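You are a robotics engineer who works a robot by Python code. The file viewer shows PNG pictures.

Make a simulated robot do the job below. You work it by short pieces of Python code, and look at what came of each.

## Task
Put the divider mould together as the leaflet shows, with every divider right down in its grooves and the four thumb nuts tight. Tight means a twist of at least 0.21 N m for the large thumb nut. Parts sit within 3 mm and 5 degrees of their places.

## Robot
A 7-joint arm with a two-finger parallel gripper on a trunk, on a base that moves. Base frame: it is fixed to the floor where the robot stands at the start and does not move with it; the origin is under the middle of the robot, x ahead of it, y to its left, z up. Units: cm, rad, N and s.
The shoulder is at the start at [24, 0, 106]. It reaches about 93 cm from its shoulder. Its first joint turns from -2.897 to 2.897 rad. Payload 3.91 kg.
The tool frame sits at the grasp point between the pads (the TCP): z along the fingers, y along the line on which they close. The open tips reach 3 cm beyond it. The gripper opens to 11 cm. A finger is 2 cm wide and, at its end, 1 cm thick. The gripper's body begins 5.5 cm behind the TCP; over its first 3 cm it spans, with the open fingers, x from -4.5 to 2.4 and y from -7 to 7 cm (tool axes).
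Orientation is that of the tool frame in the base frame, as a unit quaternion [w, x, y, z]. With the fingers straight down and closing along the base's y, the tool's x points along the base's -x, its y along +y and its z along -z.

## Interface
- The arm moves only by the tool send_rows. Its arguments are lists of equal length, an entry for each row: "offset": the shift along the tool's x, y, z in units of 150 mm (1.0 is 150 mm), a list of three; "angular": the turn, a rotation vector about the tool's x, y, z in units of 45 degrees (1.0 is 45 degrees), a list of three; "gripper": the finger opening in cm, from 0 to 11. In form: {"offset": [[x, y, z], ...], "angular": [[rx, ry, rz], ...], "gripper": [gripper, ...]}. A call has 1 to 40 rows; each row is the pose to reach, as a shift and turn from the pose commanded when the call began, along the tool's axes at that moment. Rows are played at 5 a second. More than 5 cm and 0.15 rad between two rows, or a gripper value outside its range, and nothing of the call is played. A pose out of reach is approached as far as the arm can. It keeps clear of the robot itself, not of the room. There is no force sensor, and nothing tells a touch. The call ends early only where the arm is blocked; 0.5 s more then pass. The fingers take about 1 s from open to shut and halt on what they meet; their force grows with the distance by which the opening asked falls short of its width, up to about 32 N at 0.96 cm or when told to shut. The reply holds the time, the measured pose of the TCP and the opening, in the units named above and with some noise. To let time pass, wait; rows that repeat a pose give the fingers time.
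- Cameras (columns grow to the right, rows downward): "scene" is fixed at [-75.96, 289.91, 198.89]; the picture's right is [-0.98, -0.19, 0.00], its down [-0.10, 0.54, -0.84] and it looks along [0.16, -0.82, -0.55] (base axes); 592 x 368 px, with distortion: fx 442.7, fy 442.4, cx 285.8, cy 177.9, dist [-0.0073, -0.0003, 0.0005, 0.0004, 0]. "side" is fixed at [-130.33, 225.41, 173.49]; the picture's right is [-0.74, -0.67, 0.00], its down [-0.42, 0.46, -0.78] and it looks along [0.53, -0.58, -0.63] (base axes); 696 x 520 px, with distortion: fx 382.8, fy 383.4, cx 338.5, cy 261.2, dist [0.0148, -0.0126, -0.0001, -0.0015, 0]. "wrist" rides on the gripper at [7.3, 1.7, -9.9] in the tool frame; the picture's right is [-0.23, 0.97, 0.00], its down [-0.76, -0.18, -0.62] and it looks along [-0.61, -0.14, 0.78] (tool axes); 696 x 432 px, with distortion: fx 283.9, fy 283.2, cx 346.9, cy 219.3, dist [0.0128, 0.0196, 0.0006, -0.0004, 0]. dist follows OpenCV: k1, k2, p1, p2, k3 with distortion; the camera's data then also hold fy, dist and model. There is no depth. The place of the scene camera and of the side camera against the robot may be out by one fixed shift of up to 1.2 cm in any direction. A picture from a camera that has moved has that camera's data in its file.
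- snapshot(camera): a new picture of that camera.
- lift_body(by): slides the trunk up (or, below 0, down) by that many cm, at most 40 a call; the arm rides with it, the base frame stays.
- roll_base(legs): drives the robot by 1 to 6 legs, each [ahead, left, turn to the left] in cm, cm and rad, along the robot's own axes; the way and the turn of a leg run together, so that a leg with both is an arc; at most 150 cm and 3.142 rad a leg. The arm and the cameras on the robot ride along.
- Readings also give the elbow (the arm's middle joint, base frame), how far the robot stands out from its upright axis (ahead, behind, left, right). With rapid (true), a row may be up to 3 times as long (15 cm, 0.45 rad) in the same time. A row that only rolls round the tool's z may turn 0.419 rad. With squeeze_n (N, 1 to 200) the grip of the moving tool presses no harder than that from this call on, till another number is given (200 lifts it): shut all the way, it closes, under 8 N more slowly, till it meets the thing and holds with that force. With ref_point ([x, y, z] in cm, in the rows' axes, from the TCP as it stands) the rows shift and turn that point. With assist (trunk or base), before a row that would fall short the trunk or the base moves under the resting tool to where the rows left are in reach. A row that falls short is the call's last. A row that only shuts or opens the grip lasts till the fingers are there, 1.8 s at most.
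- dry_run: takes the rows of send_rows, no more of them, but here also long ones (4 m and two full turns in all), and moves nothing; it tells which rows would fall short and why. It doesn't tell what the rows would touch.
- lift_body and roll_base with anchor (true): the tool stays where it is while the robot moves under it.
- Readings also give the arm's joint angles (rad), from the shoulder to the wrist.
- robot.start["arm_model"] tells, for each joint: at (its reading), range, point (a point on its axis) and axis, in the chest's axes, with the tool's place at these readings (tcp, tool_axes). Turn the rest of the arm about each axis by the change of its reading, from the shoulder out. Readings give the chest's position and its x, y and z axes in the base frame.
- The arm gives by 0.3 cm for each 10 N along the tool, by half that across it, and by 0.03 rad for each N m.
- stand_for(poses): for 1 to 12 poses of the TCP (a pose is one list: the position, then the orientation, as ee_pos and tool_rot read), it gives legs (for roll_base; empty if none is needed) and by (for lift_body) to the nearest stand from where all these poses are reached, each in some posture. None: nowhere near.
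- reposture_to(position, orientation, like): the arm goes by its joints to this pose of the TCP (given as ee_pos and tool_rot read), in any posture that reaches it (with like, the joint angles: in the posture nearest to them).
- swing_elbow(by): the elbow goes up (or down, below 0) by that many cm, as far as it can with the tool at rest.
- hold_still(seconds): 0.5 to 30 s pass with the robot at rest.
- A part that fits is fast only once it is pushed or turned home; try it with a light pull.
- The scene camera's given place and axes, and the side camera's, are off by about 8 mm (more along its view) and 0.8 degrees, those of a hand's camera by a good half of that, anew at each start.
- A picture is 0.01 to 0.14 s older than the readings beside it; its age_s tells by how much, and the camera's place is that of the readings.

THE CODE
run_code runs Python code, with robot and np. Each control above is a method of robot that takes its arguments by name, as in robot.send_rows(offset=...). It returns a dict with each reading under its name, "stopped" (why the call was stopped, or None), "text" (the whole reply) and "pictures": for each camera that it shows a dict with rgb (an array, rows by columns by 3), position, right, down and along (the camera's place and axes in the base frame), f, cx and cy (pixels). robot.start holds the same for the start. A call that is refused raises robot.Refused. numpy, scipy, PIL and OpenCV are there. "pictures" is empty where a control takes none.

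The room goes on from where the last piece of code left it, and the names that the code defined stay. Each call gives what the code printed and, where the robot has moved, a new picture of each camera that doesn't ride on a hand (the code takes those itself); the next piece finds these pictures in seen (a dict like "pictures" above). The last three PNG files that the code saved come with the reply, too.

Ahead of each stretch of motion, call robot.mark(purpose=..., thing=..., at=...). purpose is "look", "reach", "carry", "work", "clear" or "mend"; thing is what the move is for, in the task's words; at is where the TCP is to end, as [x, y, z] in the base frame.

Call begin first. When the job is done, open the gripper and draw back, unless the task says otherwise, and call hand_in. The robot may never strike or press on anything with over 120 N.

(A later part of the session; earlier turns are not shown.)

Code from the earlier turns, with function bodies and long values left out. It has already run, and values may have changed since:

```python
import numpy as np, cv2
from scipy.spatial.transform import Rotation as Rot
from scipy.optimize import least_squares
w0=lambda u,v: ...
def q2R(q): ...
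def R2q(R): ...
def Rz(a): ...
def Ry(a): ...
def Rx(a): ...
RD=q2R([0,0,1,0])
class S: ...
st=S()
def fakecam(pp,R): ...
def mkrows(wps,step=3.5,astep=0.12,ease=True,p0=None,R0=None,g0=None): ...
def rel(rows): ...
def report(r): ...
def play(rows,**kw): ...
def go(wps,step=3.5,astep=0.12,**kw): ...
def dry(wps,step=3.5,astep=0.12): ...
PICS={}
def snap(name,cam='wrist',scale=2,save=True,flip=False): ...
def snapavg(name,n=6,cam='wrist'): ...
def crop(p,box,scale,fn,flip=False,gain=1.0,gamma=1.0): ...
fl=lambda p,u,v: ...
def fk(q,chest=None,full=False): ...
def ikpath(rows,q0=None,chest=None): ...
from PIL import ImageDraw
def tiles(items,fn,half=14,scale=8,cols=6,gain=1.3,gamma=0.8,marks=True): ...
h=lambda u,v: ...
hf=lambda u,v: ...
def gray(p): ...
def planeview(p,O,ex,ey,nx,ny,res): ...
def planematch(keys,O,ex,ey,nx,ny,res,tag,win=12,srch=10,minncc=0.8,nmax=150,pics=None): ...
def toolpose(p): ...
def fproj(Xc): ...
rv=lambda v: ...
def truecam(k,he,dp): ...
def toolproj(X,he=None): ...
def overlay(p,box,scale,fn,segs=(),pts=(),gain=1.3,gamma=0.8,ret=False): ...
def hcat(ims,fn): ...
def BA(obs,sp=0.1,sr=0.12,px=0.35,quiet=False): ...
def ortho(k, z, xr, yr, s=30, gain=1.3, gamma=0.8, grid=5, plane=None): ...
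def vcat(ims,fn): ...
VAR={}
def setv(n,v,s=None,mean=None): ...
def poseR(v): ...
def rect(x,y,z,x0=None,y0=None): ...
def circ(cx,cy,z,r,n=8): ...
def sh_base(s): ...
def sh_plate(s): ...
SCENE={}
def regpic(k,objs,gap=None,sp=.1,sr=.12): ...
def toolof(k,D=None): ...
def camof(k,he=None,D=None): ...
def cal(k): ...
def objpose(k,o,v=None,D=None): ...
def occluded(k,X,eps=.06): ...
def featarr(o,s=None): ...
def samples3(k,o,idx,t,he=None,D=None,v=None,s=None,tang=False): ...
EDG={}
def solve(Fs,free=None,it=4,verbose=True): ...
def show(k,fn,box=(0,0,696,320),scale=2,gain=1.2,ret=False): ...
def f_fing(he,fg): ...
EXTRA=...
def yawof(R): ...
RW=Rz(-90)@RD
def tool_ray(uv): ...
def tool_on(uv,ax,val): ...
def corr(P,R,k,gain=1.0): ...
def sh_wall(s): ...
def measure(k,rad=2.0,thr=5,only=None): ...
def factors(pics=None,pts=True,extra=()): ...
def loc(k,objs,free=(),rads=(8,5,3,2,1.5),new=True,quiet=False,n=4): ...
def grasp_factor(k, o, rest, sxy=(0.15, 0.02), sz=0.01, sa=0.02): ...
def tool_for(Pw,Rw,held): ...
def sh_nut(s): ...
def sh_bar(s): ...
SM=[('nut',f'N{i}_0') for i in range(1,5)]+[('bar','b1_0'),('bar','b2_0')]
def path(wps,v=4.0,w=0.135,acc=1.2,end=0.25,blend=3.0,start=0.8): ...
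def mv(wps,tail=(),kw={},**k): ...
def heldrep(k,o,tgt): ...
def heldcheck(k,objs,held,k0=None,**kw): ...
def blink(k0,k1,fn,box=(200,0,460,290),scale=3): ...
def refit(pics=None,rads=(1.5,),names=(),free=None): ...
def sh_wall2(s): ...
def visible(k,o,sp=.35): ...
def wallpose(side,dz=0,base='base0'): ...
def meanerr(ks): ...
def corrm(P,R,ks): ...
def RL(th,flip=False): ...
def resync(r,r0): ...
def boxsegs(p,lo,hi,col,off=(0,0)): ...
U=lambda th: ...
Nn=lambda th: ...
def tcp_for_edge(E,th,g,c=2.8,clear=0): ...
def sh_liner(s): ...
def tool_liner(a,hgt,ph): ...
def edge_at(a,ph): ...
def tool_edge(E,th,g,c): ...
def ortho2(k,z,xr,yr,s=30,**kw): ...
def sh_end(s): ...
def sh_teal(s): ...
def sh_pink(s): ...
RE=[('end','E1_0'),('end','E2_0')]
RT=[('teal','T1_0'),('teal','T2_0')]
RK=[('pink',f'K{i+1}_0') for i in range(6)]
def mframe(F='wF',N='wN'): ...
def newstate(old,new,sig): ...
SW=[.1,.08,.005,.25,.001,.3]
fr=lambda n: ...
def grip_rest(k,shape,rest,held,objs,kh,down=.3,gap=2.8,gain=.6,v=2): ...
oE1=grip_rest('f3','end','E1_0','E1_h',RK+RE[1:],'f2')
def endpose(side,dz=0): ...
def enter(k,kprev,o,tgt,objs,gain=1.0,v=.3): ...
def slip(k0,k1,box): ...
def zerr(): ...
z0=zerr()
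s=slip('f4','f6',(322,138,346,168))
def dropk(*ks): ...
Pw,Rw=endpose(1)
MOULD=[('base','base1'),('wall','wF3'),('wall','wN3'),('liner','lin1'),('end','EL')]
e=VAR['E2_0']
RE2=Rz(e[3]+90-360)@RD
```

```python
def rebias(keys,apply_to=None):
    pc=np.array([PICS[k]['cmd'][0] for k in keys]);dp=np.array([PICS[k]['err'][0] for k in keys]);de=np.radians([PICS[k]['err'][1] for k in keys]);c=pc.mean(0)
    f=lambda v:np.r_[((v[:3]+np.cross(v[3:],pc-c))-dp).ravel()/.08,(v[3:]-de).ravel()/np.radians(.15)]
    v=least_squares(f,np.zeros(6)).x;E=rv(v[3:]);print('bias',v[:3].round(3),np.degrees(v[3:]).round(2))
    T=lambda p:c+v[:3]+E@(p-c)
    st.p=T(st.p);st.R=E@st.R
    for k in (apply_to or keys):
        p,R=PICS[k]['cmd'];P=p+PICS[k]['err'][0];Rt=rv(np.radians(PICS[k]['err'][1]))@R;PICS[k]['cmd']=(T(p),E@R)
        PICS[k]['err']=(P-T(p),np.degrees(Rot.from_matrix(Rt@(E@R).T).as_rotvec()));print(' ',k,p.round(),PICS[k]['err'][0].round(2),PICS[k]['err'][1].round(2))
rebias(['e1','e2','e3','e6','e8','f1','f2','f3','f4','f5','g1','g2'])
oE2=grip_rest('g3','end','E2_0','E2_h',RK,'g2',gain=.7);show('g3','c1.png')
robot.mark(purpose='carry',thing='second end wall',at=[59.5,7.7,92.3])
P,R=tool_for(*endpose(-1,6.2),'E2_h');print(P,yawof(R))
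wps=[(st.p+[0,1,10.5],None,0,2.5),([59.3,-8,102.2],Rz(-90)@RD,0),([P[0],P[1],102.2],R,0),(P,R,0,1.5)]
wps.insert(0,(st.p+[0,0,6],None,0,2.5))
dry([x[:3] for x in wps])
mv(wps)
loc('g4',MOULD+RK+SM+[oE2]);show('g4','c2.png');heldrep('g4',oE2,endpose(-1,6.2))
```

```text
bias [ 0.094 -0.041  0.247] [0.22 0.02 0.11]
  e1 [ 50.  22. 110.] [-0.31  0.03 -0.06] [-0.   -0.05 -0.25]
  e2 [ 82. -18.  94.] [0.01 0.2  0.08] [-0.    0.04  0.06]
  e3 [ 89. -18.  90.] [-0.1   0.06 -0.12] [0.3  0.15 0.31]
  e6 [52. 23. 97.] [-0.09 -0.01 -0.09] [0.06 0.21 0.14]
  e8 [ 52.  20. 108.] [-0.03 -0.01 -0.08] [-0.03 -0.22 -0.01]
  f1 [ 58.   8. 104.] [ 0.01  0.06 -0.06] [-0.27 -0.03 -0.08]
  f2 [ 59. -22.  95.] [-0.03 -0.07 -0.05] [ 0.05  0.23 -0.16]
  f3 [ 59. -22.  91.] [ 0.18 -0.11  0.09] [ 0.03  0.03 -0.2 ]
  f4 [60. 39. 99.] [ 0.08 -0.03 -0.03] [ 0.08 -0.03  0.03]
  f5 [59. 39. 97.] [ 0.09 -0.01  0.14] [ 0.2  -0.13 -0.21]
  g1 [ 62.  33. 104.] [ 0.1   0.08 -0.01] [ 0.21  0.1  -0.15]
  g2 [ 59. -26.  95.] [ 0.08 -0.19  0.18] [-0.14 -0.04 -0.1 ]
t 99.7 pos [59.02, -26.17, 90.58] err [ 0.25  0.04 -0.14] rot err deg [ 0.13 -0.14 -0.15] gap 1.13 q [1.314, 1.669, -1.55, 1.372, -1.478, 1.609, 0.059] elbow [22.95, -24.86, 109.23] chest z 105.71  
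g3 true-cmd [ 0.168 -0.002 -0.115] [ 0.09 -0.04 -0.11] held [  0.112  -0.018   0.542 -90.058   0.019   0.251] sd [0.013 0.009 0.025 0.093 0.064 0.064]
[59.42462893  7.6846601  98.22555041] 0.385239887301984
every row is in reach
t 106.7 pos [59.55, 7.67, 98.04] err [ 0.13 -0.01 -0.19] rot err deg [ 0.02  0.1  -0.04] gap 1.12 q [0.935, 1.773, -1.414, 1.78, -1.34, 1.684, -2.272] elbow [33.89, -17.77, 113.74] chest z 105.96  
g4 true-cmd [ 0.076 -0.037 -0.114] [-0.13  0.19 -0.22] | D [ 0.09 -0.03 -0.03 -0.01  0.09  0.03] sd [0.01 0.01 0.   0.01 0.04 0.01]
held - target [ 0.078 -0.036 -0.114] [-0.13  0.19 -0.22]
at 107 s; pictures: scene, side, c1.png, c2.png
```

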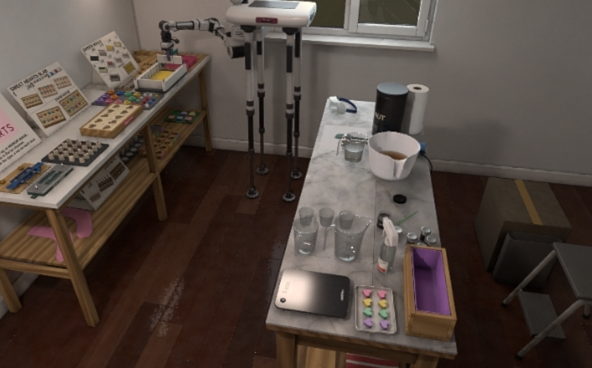

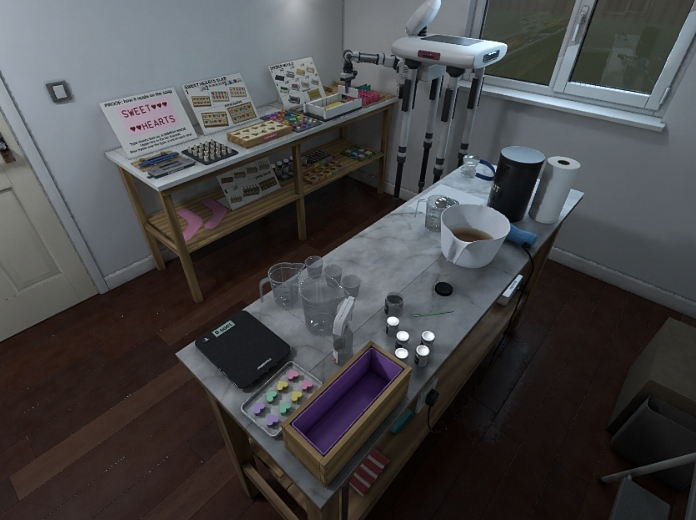

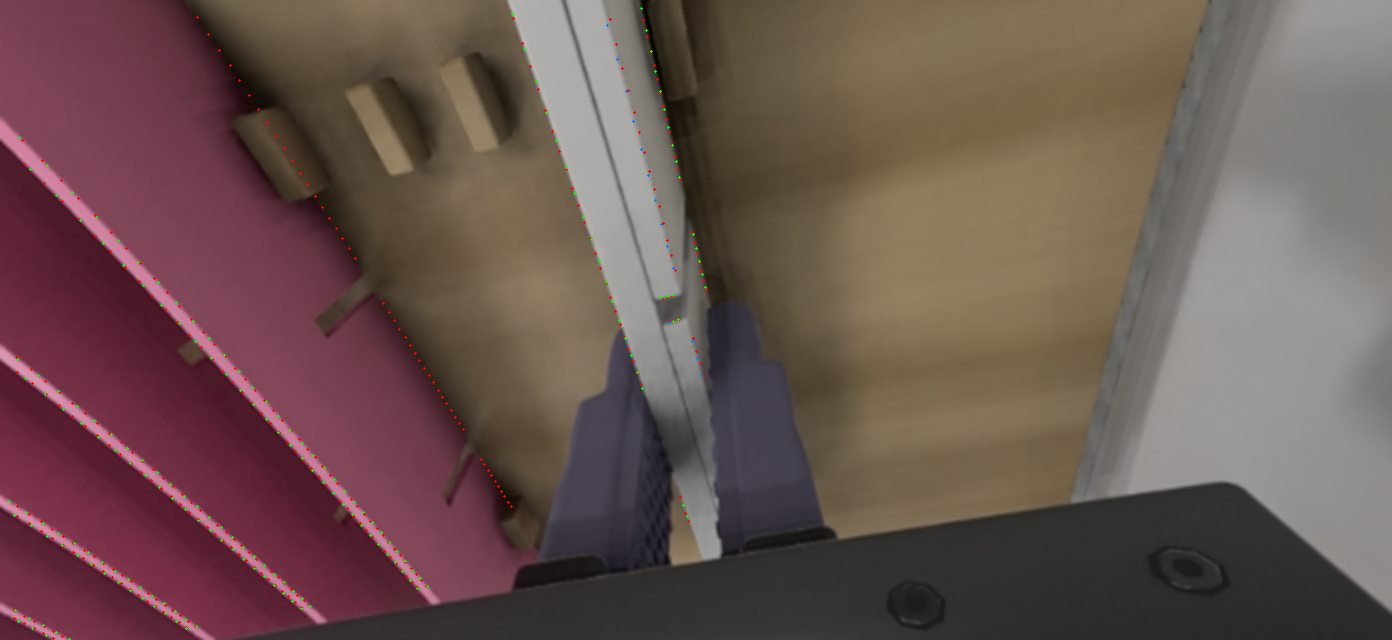

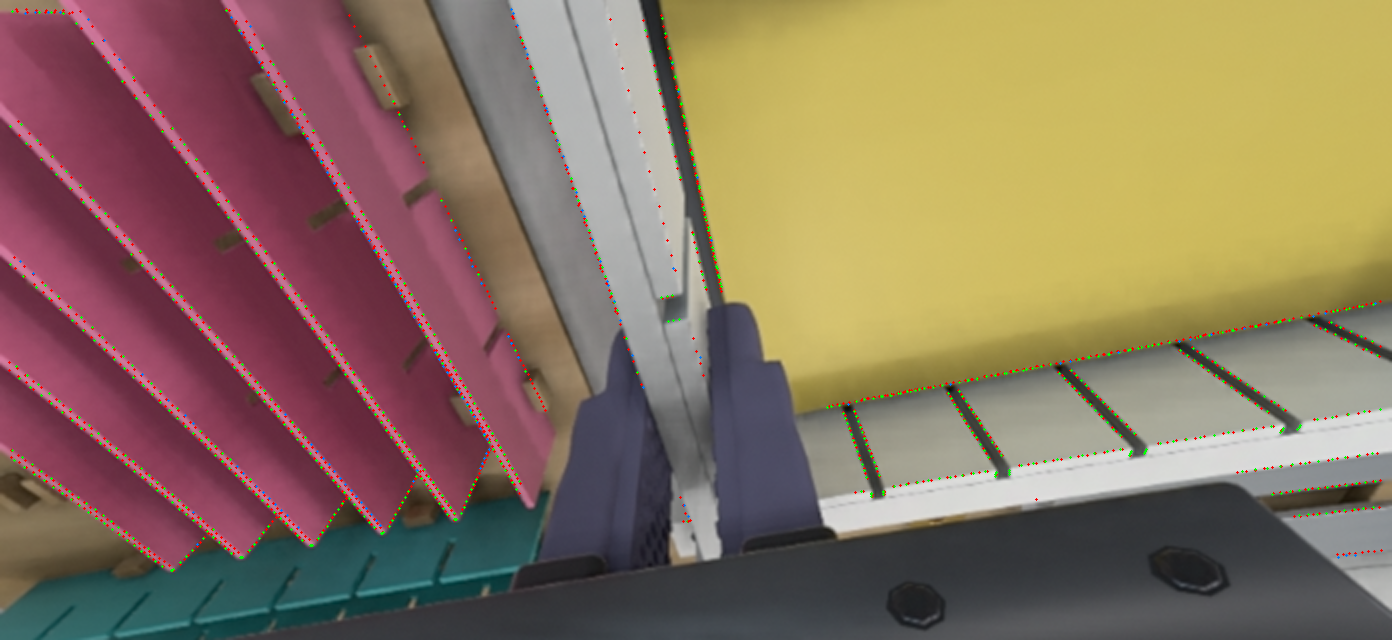

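```python
GB=(322,138,346,168)
z0=zerr()
enter('g5',['g4'],oE2,endpose(-1,4.9),MOULD+RK+SM,gain=.7);s=slip('g4','g5',GB);print('slip',s,'z change',zerr()-z0)
dz=objpose('g5',oE2)[0][2]-endpose(-1)[0][2];print('height over seat',dz)
if dz<5.2 and abs(s[1])<1.5:
    P,R=corrm(*tool_for(*endpose(-1,-.2),'E2_h'),['g4','g5']);P[1]-=.05
    mv([(P,R,0)],v=1.2,start=.5)
    heldcheck('g6',MOULD+RK+[oE2],'E2_h',rads=(5,3,2,1.5));heldrep('g6',oE2,endpose(-1,0));print(slip('g4','g6',GB));show('g6','c1.png')
```

```text
t 107.9 pos [59.44, 7.73, 96.95] err [ 0.07  0.02 -0.06] rot err deg [-0.3   0.23  0.15] gap 1.12 q [0.937, 1.761, -1.428, 1.791, -1.356, 1.672, -2.276] elbow [33.89, -17.4, 113.08] chest z 105.96  
g5 true-cmd [ 0.126 -0.064  0.002] [-0.29  0.27  0.05] | shift in hand [-0.01  0.03  0.03  0.16 -0.03 -0.18]
held - target [ 0.074 -0.036  0.082] [-0.19  0.14  0.21]
slip (np.float64(0.03), np.float64(-0.01), 1.0) z change 0.13010684413407603
height over seat 4.981955784223544
t 109.1 pos [59.47, 7.65, 91.96] err [ 0.15 -0.03  0.08] rot err deg [-0.19  0.1  -0.01] gap 1.13 q [0.944, 1.698, -1.504, 1.826, -1.433, 1.606, -2.26] elbow [34.19, -18.21, 110.89] chest z 105.98  
g6 true-cmd [0.15  0.024 0.135] [-0.54  0.57 -0.39] | shift in hand [-0.02  0.04  0.06  0.23  0.26 -0.19]
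held - target [ 0.052  0.027 -0.009] [-0.33  0.34 -0.31]
(np.float64(0.1), np.float64(0.15), 0.99)
at 109 s; pictures: scene, side, c1.png
```

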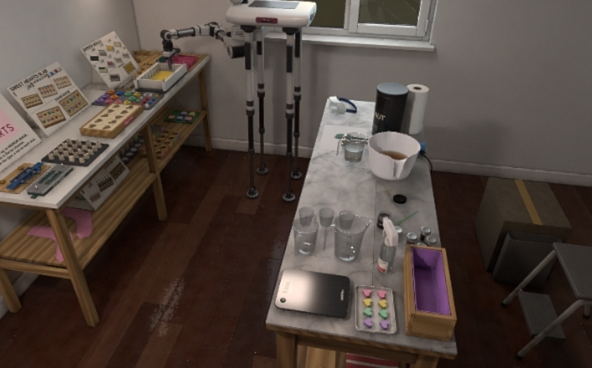

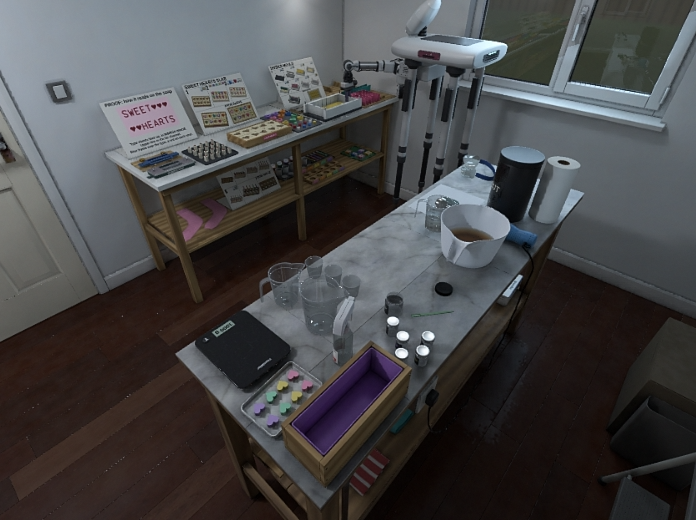

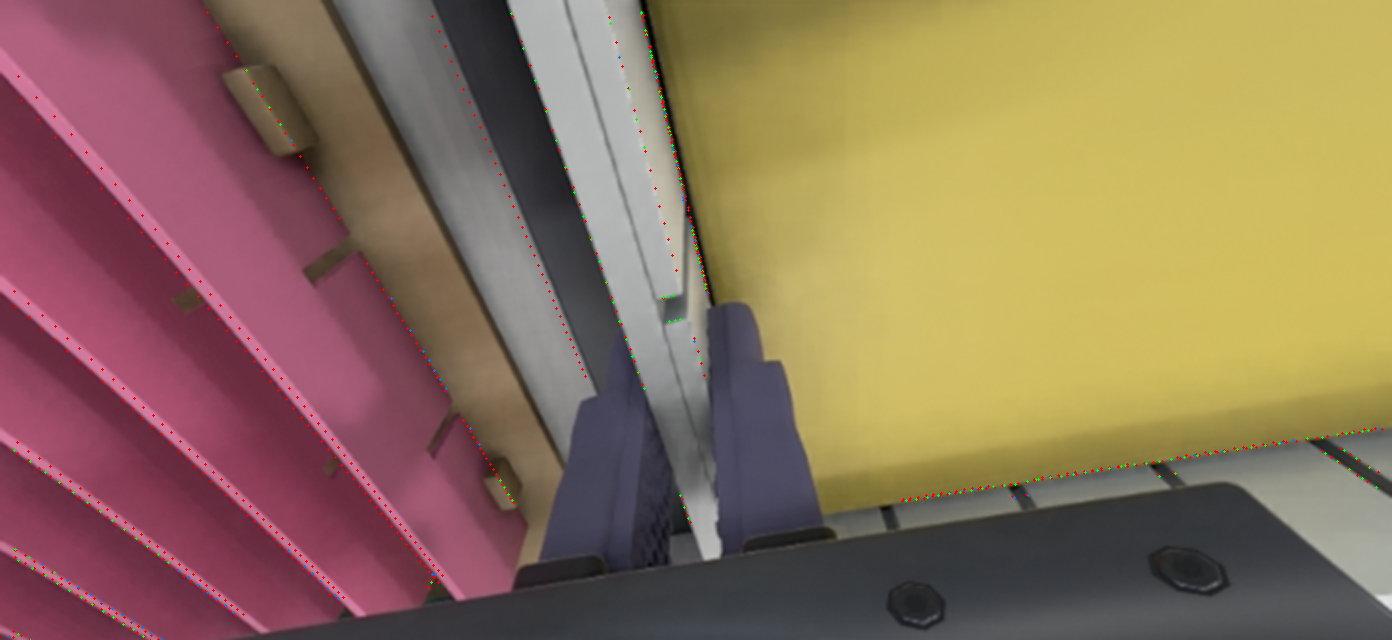

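```python
dropk('g5','g6')
robot.mark(purpose='clear',thing='second end wall',at=[59.4,7.7,103])
play([(st.p+[0,0,.2],st.R,3)])
mv([(st.p+[0,0,6.5],None,3),([57,11,104],Rz(-12)@RD,3)])
Pw,Rw=endpose(-1);setv('ER',np.r_[Pw,mframe('wF3','wN3')[1]-90,0,0],[.1,.1,.1,.3,.3,.5])
newstate('wF3','wF4',SW);newstate('wN3','wN4',SW);newstate('base1','base2',[.05,.05,.001,.1,.001,.001]);newstate('lin1','lin2',[.06,.06,.001,.15,.001,.001]);newstate('EL','EL2',[.06,.06,.02,.2,.05,.3])
MOULD=[('base','base2'),('wall','wF4'),('wall','wN4'),('liner','lin2'),('end','EL2'),('end','ER')]
loc('h1',MOULD+RK+RT+SM,[o[1] for o in MOULD]);show('h1','c1.png')
robot.mark(purpose='reach',thing='first long divider',at=[71.4,-18.1,90.4])
r0=st.last;r=robot.roll_base(legs=[[8,2,0]]);print(r['text']);resync(r,r0)
```

```text
t 109.9 pos [59.46, 7.65, 91.92] err [ 0.14 -0.03 -0.16] rot err deg [-0.19  0.1  -0.01] gap 3.0 q [0.944, 1.698, -1.504, 1.827, -1.433, 1.606, -2.26] elbow [34.19, -18.21, 110.89] chest z 105.96  
t 111.9 pos [57.07, 11.11, 103.74] err [ 0.07  0.11 -0.26] rot err deg [-0.11  0.01 -0.17] gap 3.0 q [0.906, 1.874, -1.33, 1.798, -1.216, 1.73, -1.972] elbow [34.0, -15.59, 117.44] chest z 105.96  
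h1 true-cmd [ 0.096  0.015 -0.034] [-0.27  0.2   0.13] | D [ 0.17  0.02  0.07 -0.05  0.06  0.51] sd [0.02 0.01 0.01 0.02 0.05 0.02]
   base2 [59.433 23.342 86.911  0.29   0.    -0.   ] sd [0.026 0.014 0.001 0.067 0.001 0.001]
   wF4 [68.971 23.328 92.558  0.34  -0.    -0.016] sd [0.015 0.009 0.005 0.039 0.001 0.136]
   wN4 [ 49.883  23.206  92.582 180.174  -0.      0.299] sd [0.027 0.012 0.005 0.089 0.001 0.113]
   lin2 [59.309 23.067 87.374  0.14  -0.    -0.   ] sd [0.02  0.014 0.001 0.078 0.001 0.001]
   ER [ 59.524   7.608  92.615 -89.676  -0.281  -0.5  ] sd [0.014 0.016 0.037 0.082 0.213 0.121]
t: 113.2
ee_pos: [65.05, 13.21, 103.64]
tool_rot: [0.0, 0.106, 0.994, -0.001]
finger_gap: 3.0
joint angles: [0.908, 1.874, -1.33, 1.798, -1.216, 1.73, -1.972]
elbow: [41.81, -13.87, 117.63]
trunk travel left (down, up): [-57.4, 10.8]
robot x, y, heading: [-5.84, 10.69, 0.004]
stands out: [75.9, 34.0, 34.0, 34.0]
chest position: [8.26, 10.79, 105.91]
chest axes: [[1.0, 0.0015, -0.0004], [-0.0015, 1.0, -0.0001], [0.0004, 0.0001, 1.0]]
base [-13.44    9.07   -0.001] -> [-5.84  10.69   0.004]
at 113 s; pictures: scene, side, c1.png
```

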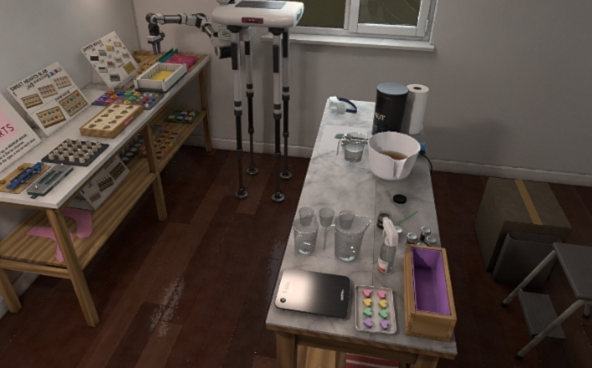

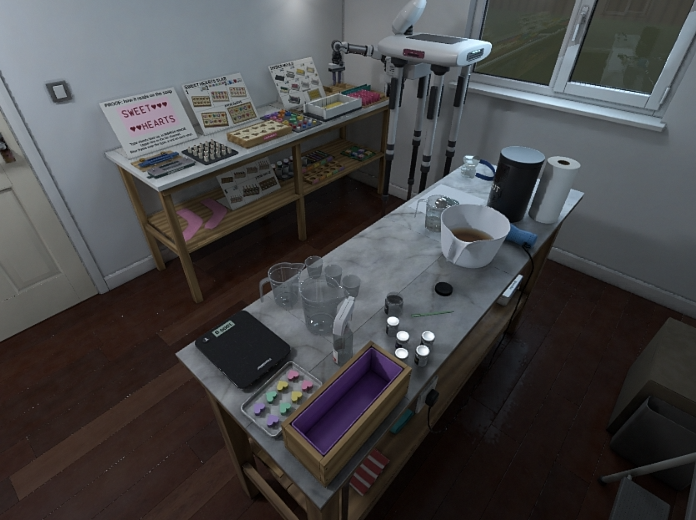

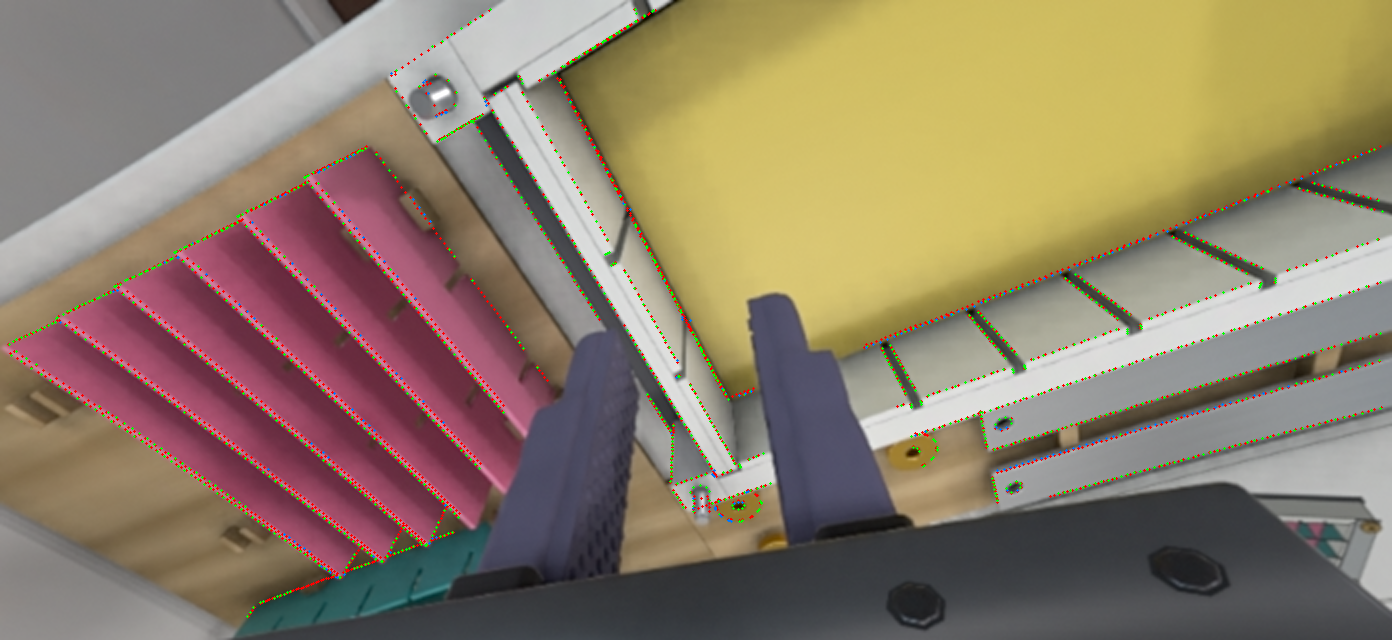

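```python
loc('h2',MOULD+RK+RT+SM);dp,de=PICS['h2']['err'];dp0,de0=PICS['h1']['err']
# same joint state as at h1: carry its offset over the base move
st.p=st.p+dp-dp0;st.R=rv(np.radians(de-de0))@st.R;PICS['h2']['cmd']=(st.p.copy(),st.R.copy());PICS['h2']['err']=(dp0,de0)
t=VAR['T1_0']
mv([([t[0]-1,t[1]+6,101],RW,2.2),([t[0],t[1],94.7],Rz(t[3])@RW,2.2)])
RK_=RK[2:]
loc('h3',RT+RK_);show('h3','c1.png')
```

```text
h2 true-cmd [ 0.049 -0.098  0.121] [-0.21  0.14 -0.16] | D [ 0.09 -0.08  0.08 -0.08  0.06  0.09] sd [0.01 0.   0.   0.01 0.02 0.01]
t 117.5 pos [71.58, -17.99, 94.59] err [ 0.23  0.12 -0.11] rot err deg [-0.32  0.16  0.26] gap 2.24 q [1.166, 1.775, -1.588, 1.319, -1.374, 1.607, -1.421] elbow [35.74, -20.24, 113.25] chest z 105.92  
h3 true-cmd [ 0.235  0.026 -0.019] [-0.46  0.26  0.39] | D [ 0.08 -0.07 -0.07 -0.17  0.05  0.21] sd [0.01 0.01 0.01 0.05 0.06 0.02]
at 118 s; pictures: scene, side, c1.png
```

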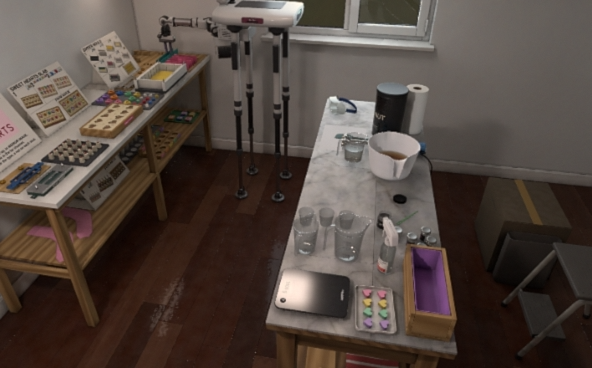

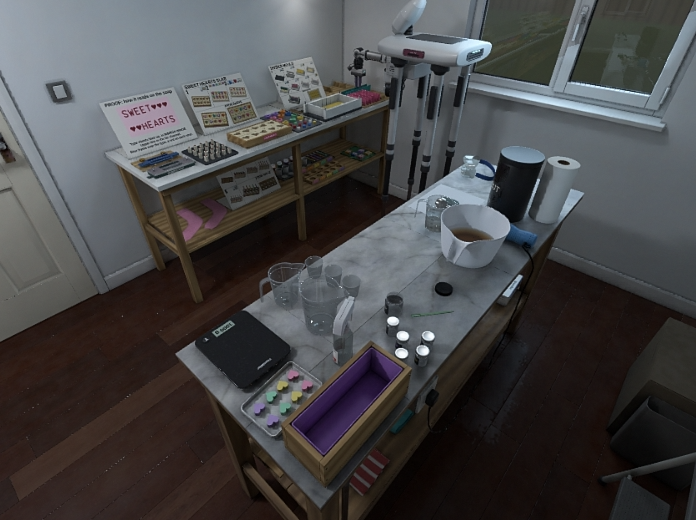

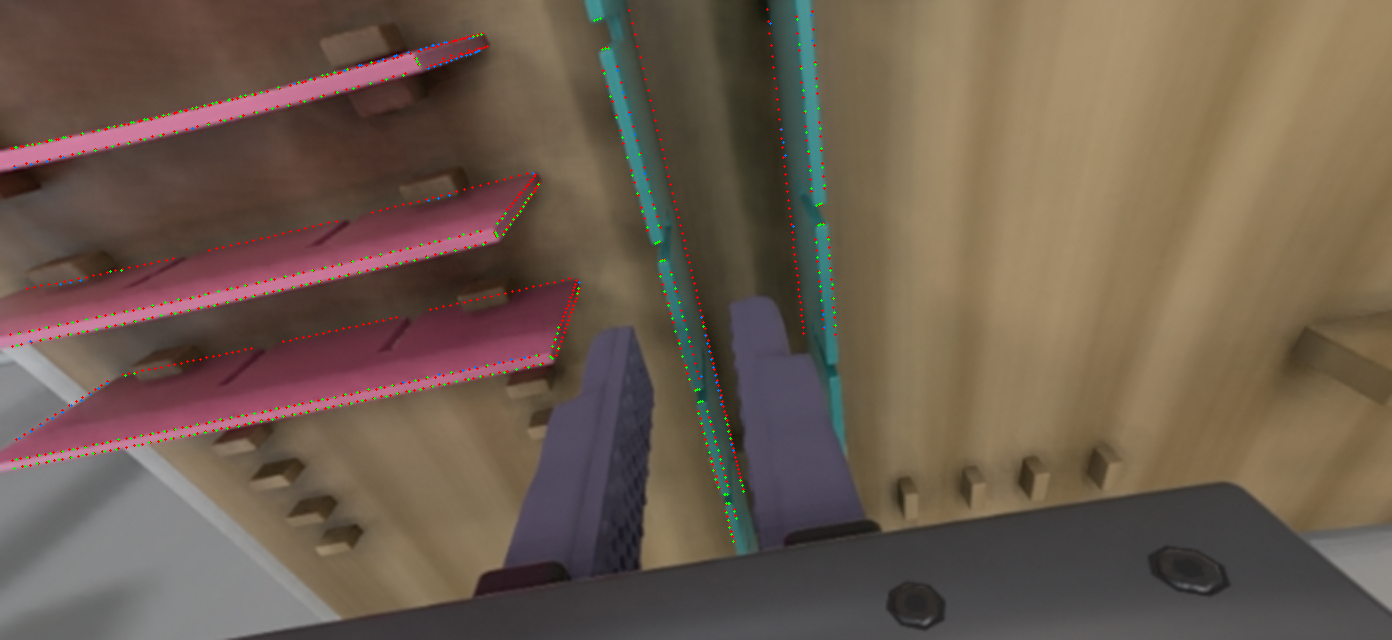

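```python
rebias(['h2','h3'])
def grip_rest(k,shape,rest,held,objs,kh,down=.3,gap=2.8,gain=.6,v=2):
    w=VAR[rest];ty=yawof(st.R);dy=(w[3]+90-ty+90)%180-90;Rg=Rz(ty+dy)@RD
    P,R=corr([w[0],w[1],w[2]-down],Rg,kh,gain)
    mv([(P,R,gap)],v=v,tail=[0])
    hy=round(((w[3]-ty)+180)%360/90)*90-180
    setv(held,[0,-.017,down,hy+.06,0,0],[.3,.012,.3,.08,.5,.12]);o=(shape,held,'tool')
    snapavg(k,4);regpic(k,objs+[o]);gf=grasp_factor(k,o,rest)
    for r in(8,5,3,2,1.5):
        measure(k,r);SD=solve(factors([k],extra=[gf]),free=lambda n:n in('D_'+k,held),it=3,verbose=False)
    EXTRA.append(gf);Pt,Rt=toolof(k);pc,Rc=PICS[k]['cmd'];PICS[k]['err']=(Pt-pc,np.degrees(Rot.from_matrix(Rt@Rc.T).as_rotvec()))
    print(k,'true-cmd',PICS[k]['err'][0].round(3),PICS[k]['err'][1].round(2),'held',VAR[held].round(3),'sd',SD[held].round(3))
    return o
oT1=grip_rest('h4','teal','T1_0','T1_h',RT[1:]+RK_,'h3',gap=2.0,gain=.8);show('h4','c1.png')
ZD=lambda:mframe(MOULD[1][1],MOULD[2][1])[0][2]-5.48+.3+5.06
def tealpose(side,dz=0):
    a,b=VAR[MOULD[4][1]],VAR[MOULD[5][1]];gy=VAR['S_end'][3]
    pa=a[:3]+Rz(a[3]-90)@[side*gy,0,0];pb=b[:3]+Rz(b[3]+90)@[side*gy,0,0];d=pa-pb;yaw=np.degrees(np.arctan2(-d[0],d[1]))
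    P=(pa+pb)/2;P[1]=(P[1]+2*(mframe(MOULD[1][1],MOULD[2][1])[0][1]+side*gy*np.radians(yaw)))/3;P[2]=ZD()+dz;return P,Rz(yaw)
robot.mark(purpose='carry',thing='first long divider',at=[56.6,23.2,92.2])
P,R=tool_for(*tealpose(-1,5.9),'T1_h');print(P,yawof(R))
mv([(st.p+[0,0,11],None,0,2.5),([P[0]+1,P[1]-4,101.8],R,0),([P[0],P[1],101.2],R,0),(P,R,0,1.5)],blend=2)
loc('h5',MOULD+SM+[oT1]);show('h5','c2.png');heldrep('h5',oT1,tealpose(-1,5.9))
```

```text
bias [ 0.166  0.021 -0.026] [-0.3   0.24  0.28]
  h2 [ 65.  13. 104.] [-0.01 -0.01  0.06] [ 0.03 -0.04 -0.14]
  h3 [ 71. -18.  95.] [ 0.01  0.01 -0.06] [-0.16  0.02  0.11]
t 119.3 pos [71.29, -18.13, 90.32] err [-0.05 -0.01 -0.12] rot err deg [ 0.12 -0.23  0.03] gap 0.23 q [1.185, 1.717, -1.625, 1.358, -1.412, 1.543, -1.401] elbow [35.23, -20.85, 111.19] chest z 105.92  
h4 true-cmd [-0.096 -0.037 -0.099] [ 0.48  0.01 -0.14] held [-0.061 -0.015  0.346 90.07  -0.611 -0.005] sd [0.004 0.006 0.01  0.069 0.054 0.08 ]
[56.59516364 23.19271313 98.00353311] -89.70666518087464
t 123.7 pos [56.52, 23.25, 98.1] err [-0.08  0.06  0.1 ] rot err deg [ 0.04 -0.17  0.03] gap 0.23 q [0.792, 1.855, -1.372, 2.096, -1.227, 1.583, -0.239] elbow [44.84, -11.14, 116.54] chest z 105.73  
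h5 true-cmd [-0.021  0.043  0.112] [-0.13 -0.11 -0.05] | D [ 0.03 -0.06 -0.07 -0.14  0.11  0.  ] sd [0.01 0.   0.01 0.03 0.02 0.01]
held - target [-0.022  0.044  0.111] [-0.13 -0.11 -0.05]
at 124 s; pictures: scene, side, c1.png, c2.png
```

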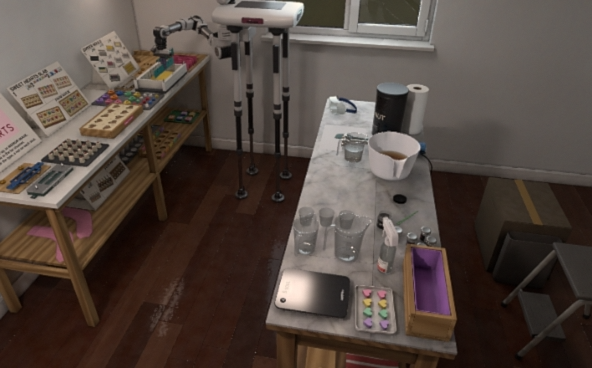

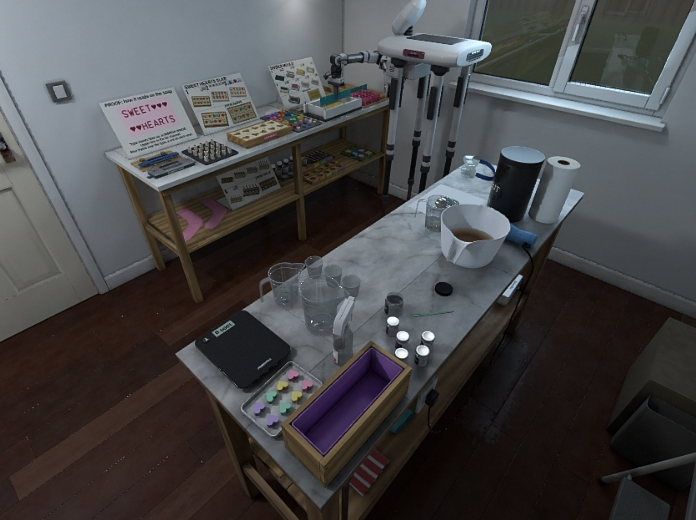

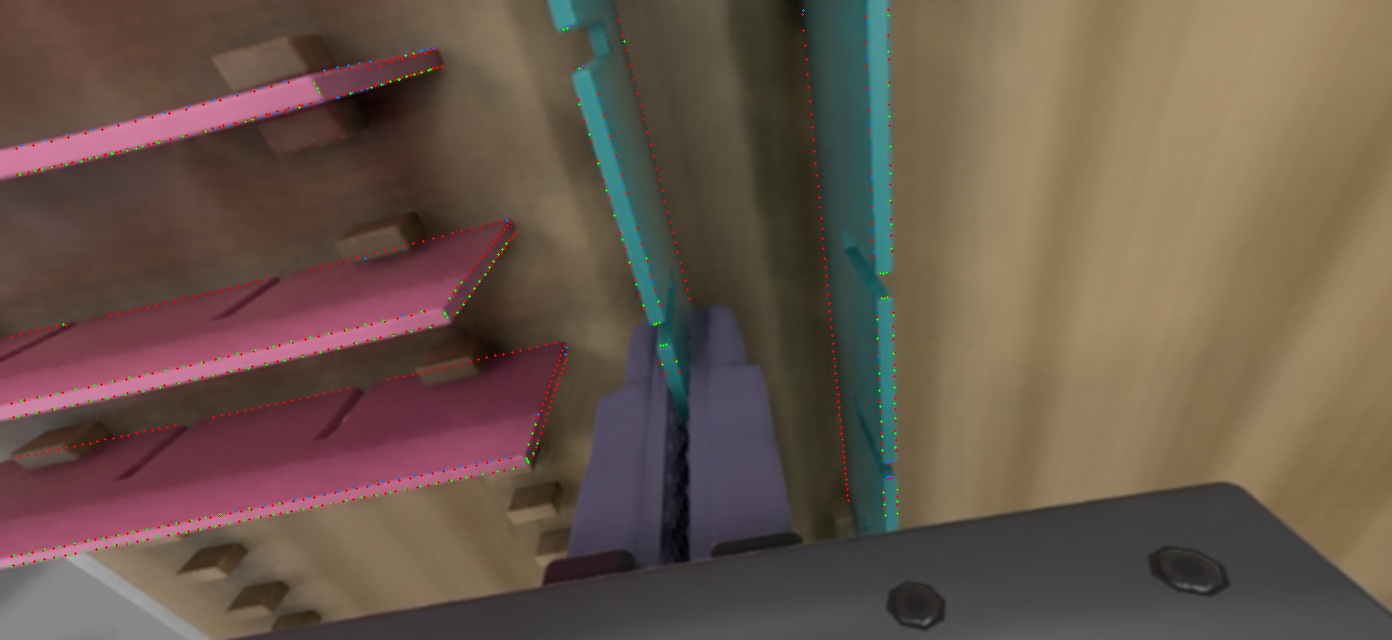

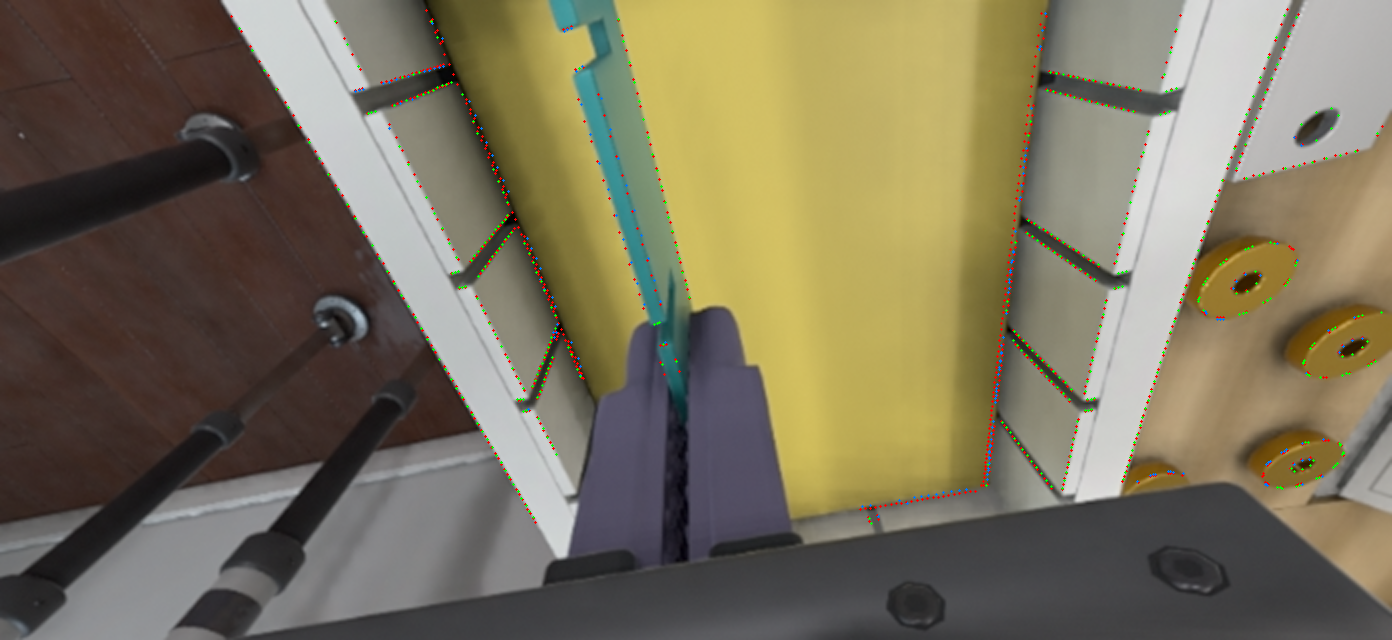

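```python
def seat(k0,k1,k2,o,posef,objs,box,contact,depth=.6,over=.2,gain=.6,shift=(0,0,0),lim=.28):
    z0=zerr();enter(k1,[k0],o,posef(contact-depth),objs,gain=gain);s=slip(k0,k1,box)
    dz=objpose(k1,o)[0][2]-posef(0)[0][2];print('slip',s,'z change',round(zerr()-z0,2),'depth in',round(contact-dz,2))
    if contact-dz>depth-lim and abs(s[0])<1 and abs(s[1])<1:
        down(k0,k1,k2,o,posef,objs,box,over,shift);return True
    print('NOT IN');show(k1,'c1.png');return False
def down(k0,k1,k2,o,posef,objs,box,over=.2,shift=(0,0,0)):
    P,R=corrm(*tool_for(*posef(-over),o[1]),[k0,k1]);P=P+shift
    mv([(P,R,0)],v=1.2,start=.5)
    loc(k2,objs+[o],rads=(5,3,2,1.5));heldrep(k2,o,posef(0));print('slip',slip(k0,k2,box));show(k2,'c1.png')
TB=(272,10,312,48)
seat('h5','h6','h7',oT1,lambda dz:tealpose(-1,dz),MOULD+SM,TB,5.18)
```

```text
t 125.0 pos [56.5, 23.24, 96.59] err [-0.11  0.07 -0.03] rot err deg [-0.04 -0.23  0.  ] gap 0.23 q [0.794, 1.841, -1.398, 2.112, -1.253, 1.564, -0.234] elbow [44.81, -11.32, 116.09] chest z 105.73  
h6 true-cmd [-0.069  0.058  0.106] [-0.18 -0.13 -0.04] | shift in hand [ 0.02  0.02 -0.    0.22 -1.38  0.18]
held - target [-0.057  0.032  0.039] [-0.1  -0.07 -0.01]
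slip (np.float64(0.05), np.float64(0.01), 0.99) z change -0.12 depth in 0.56
t 126.3 pos [56.6, 23.27, 92.07] err [-0.04  0.13  0.28] rot err deg [-0.2  -0.37 -0.01] gap 0.23 q [0.784, 1.791, -1.499, 2.142, -1.349, 1.501, -0.216] elbow [45.84, -11.25, 113.75] chest z 105.79  
h7 true-cmd [-0.033  0.116  0.336] [-0.33 -0.   -0.19] | D [ 0.14 -0.08 -0.   -0.13  0.36 -0.12] sd [0.01 0.   0.   0.04 0.04 0.02]
held - target [0.013 0.066 0.027] [-0.18  0.12 -0.15]
slip (np.float64(-0.09), np.float64(-0.16), 0.63)
at 126 s; pictures: scene, side, c1.png
```

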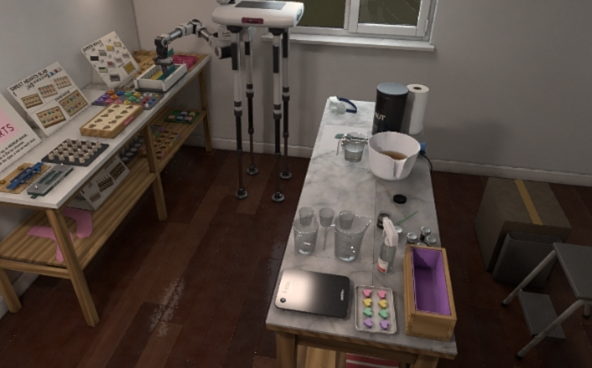

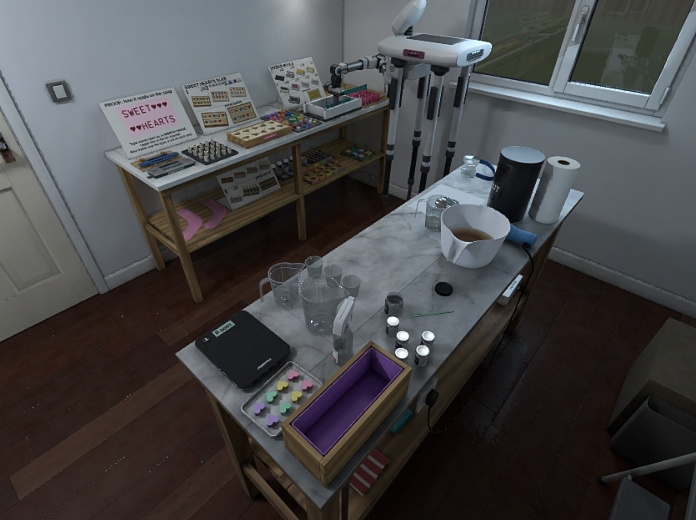

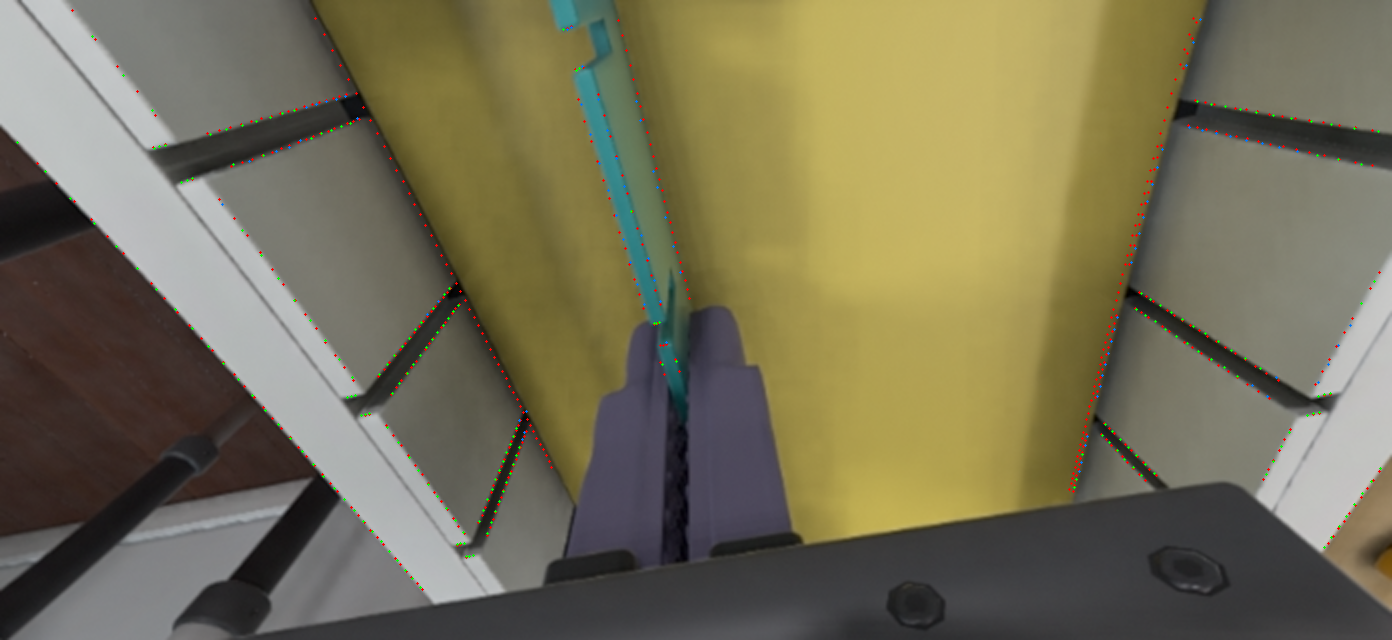

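```python
dropk('h6')
fr=lambda n:n in('wF4','wN4','lin2','ER','EL2','base2','D_h1','D_h2','D_h5','D_h7','T1_h')
refit(pics=['h1','h2','h5','h7'],rads=(3,1.5),free=fr,names=['wF4','wN4','lin2','ER','D_h5','D_h7','T1_h'])
heldrep('h7',oT1,tealpose(-1,0))
Pt,Rt=objpose('h7',oT1);mc,my=mframe('wF4','wN4')
print('slot line vs groove line',Pt[1]-(VAR['wN4'][1]+(Pt[0]-VAR['wN4'][0])/(VAR['wF4'][0]-VAR['wN4'][0])*(VAR['wF4'][1]-VAR['wN4'][1])))
im=ortho2('h7',92.52,(48.5,70),(18,31),45,gain=1.3);d=ImageDraw.Draw(im)
for i in(2,3,4):
    y=(i-2.5)*VAR['S_wall'][5];a=VAR['wN4'];b=VAR['wF4']
    d.line([((31-(a[1]+y))*45-.5,(70-a[0])*45),((31-(b[1]+y))*45-.5,(70-b[0])*45)],fill=(255,0,0))
im.save('c1.png')
```

```text
wF4 [68.993 23.33  92.559  0.317 -0.     0.155] [0.007 0.005 0.004 0.021 0.001 0.06 ]
wN4 [ 49.814  23.201  92.582 180.434  -0.      0.249] [0.011 0.008 0.005 0.032 0.001 0.075]
lin2 [59.366 23.092 87.374 -0.024  0.    -0.   ] [0.009 0.011 0.001 0.042 0.001 0.001]
ER [ 59.542   7.584  92.543 -89.691  -0.208  -0.518] [0.007 0.01  0.021 0.06  0.122 0.089]
D_h5 [ 0.007 -0.052  0.007 -0.084  0.19   0.038] [0.012 0.009 0.009 0.034 0.032 0.02 ]
D_h7 [ 0.086 -0.065  0.03  -0.066  0.24   0.015] [0.011 0.007 0.006 0.043 0.039 0.028]
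T1_h [-0.052 -0.001  0.336 90.011 -0.613  0.092] [0.003 0.005 0.008 0.063 0.02  0.06 ]
held - target [-0.04   0.08   0.048] [-0.12  0.09 -0.11]
slot line vs groove line 0.07815269046816908
at 126 s; pictures: c1.png
```

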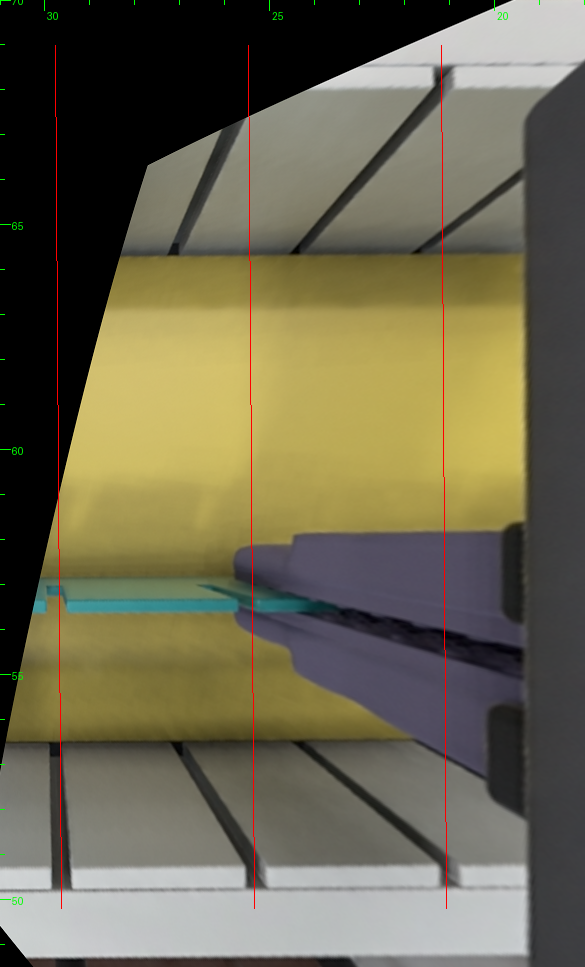

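```python
def slotoff(k,o):
    Pt,Rt=objpose(k,o);a=VAR[MOULD[2][1]];b=VAR[MOULD[1][1]];return Pt[1]-(a[1]+(Pt[0]-a[0])/(b[0]-a[0])*(b[1]-a[1]))
play([(st.p+[0,-.03,.2],st.R,0),(st.p+[0,-.08,.2],st.R,0)])
loc('h8',MOULD+SM+[oT1],rads=(4,2,1.5));heldrep('h8',oT1,tealpose(-1,0));print('slot off',slotoff('h8',oT1),slip('h7','h8',TB))
```

```text
t 126.8 pos [56.61, 23.27, 92.07] err [-0.03  0.21  0.08] rot err deg [-0.2  -0.37 -0.01] gap 0.23 q [0.785, 1.791, -1.497, 2.142, -1.347, 1.503, -0.216] elbow [45.51, -11.42, 113.86] chest z 105.75  
h8 true-cmd [-0.088  0.213  0.169] [-0.27 -0.13 -0.04] | D [ 0.08 -0.06  0.03 -0.08  0.19  0.02] sd [0.01 0.   0.   0.04 0.03 0.02]
held - target [-0.037  0.08   0.05 ] [-0.12  0.08 -0.09]
slot off 0.07810476169617431 (np.float64(0.03), np.float64(0.01), 1.0)
at 127 s; pictures: scene, side
```

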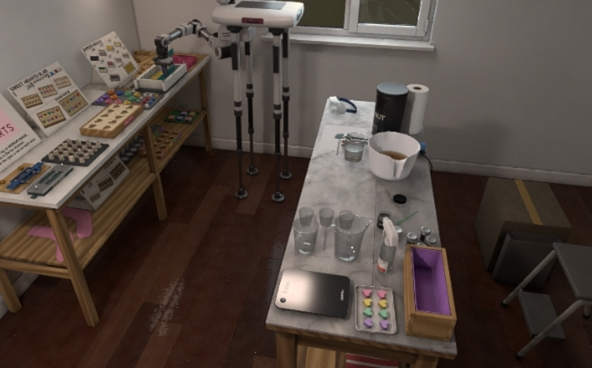

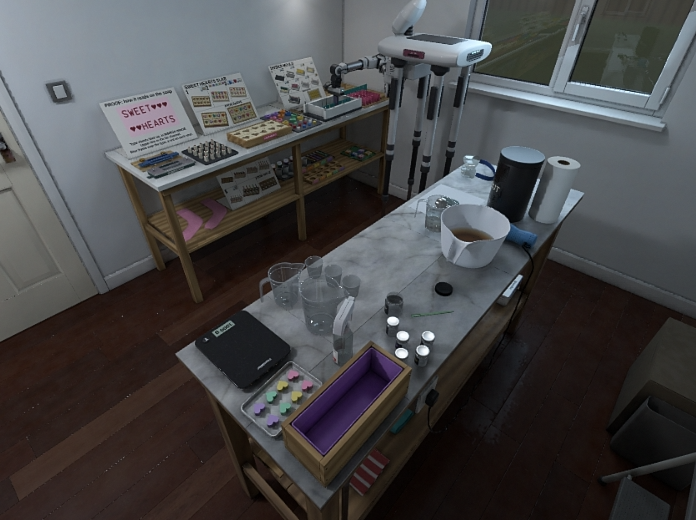

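```python
dropk('h8')
play([(st.p+[0,-.02,.15],st.R,0),(st.p+[0,-.04,.17],st.R,0)])
loc('h8',MOULD+SM+[oT1],rads=(4,2,1.5));heldrep('h8',oT1,tealpose(-1,0));print('slot off',slotoff('h8',oT1),slip('h7','h8',TB))
```

```text
t 127.4 pos [56.53, 23.22, 92.11] err [-0.11  0.2  -0.05] rot err deg [-0.12 -0.29  0.07] gap 0.23 q [0.789, 1.791, -1.496, 2.143, -1.346, 1.503, -0.22] elbow [45.37, -11.5, 113.84] chest z 105.77  
h8 true-cmd [-0.059  0.108  0.006] [-0.26 -0.12 -0.02] | D [-0.03 -0.06  0.03 -0.06  0.19  0.08] sd [0.01 0.   0.   0.04 0.03 0.02]
held - target [-0.009 -0.065  0.056] [-0.11  0.09 -0.07]
slot off -0.06711554509081807 (np.float64(-0.03), np.float64(-0.01), 0.99)
at 127 s; pictures: scene, side
```

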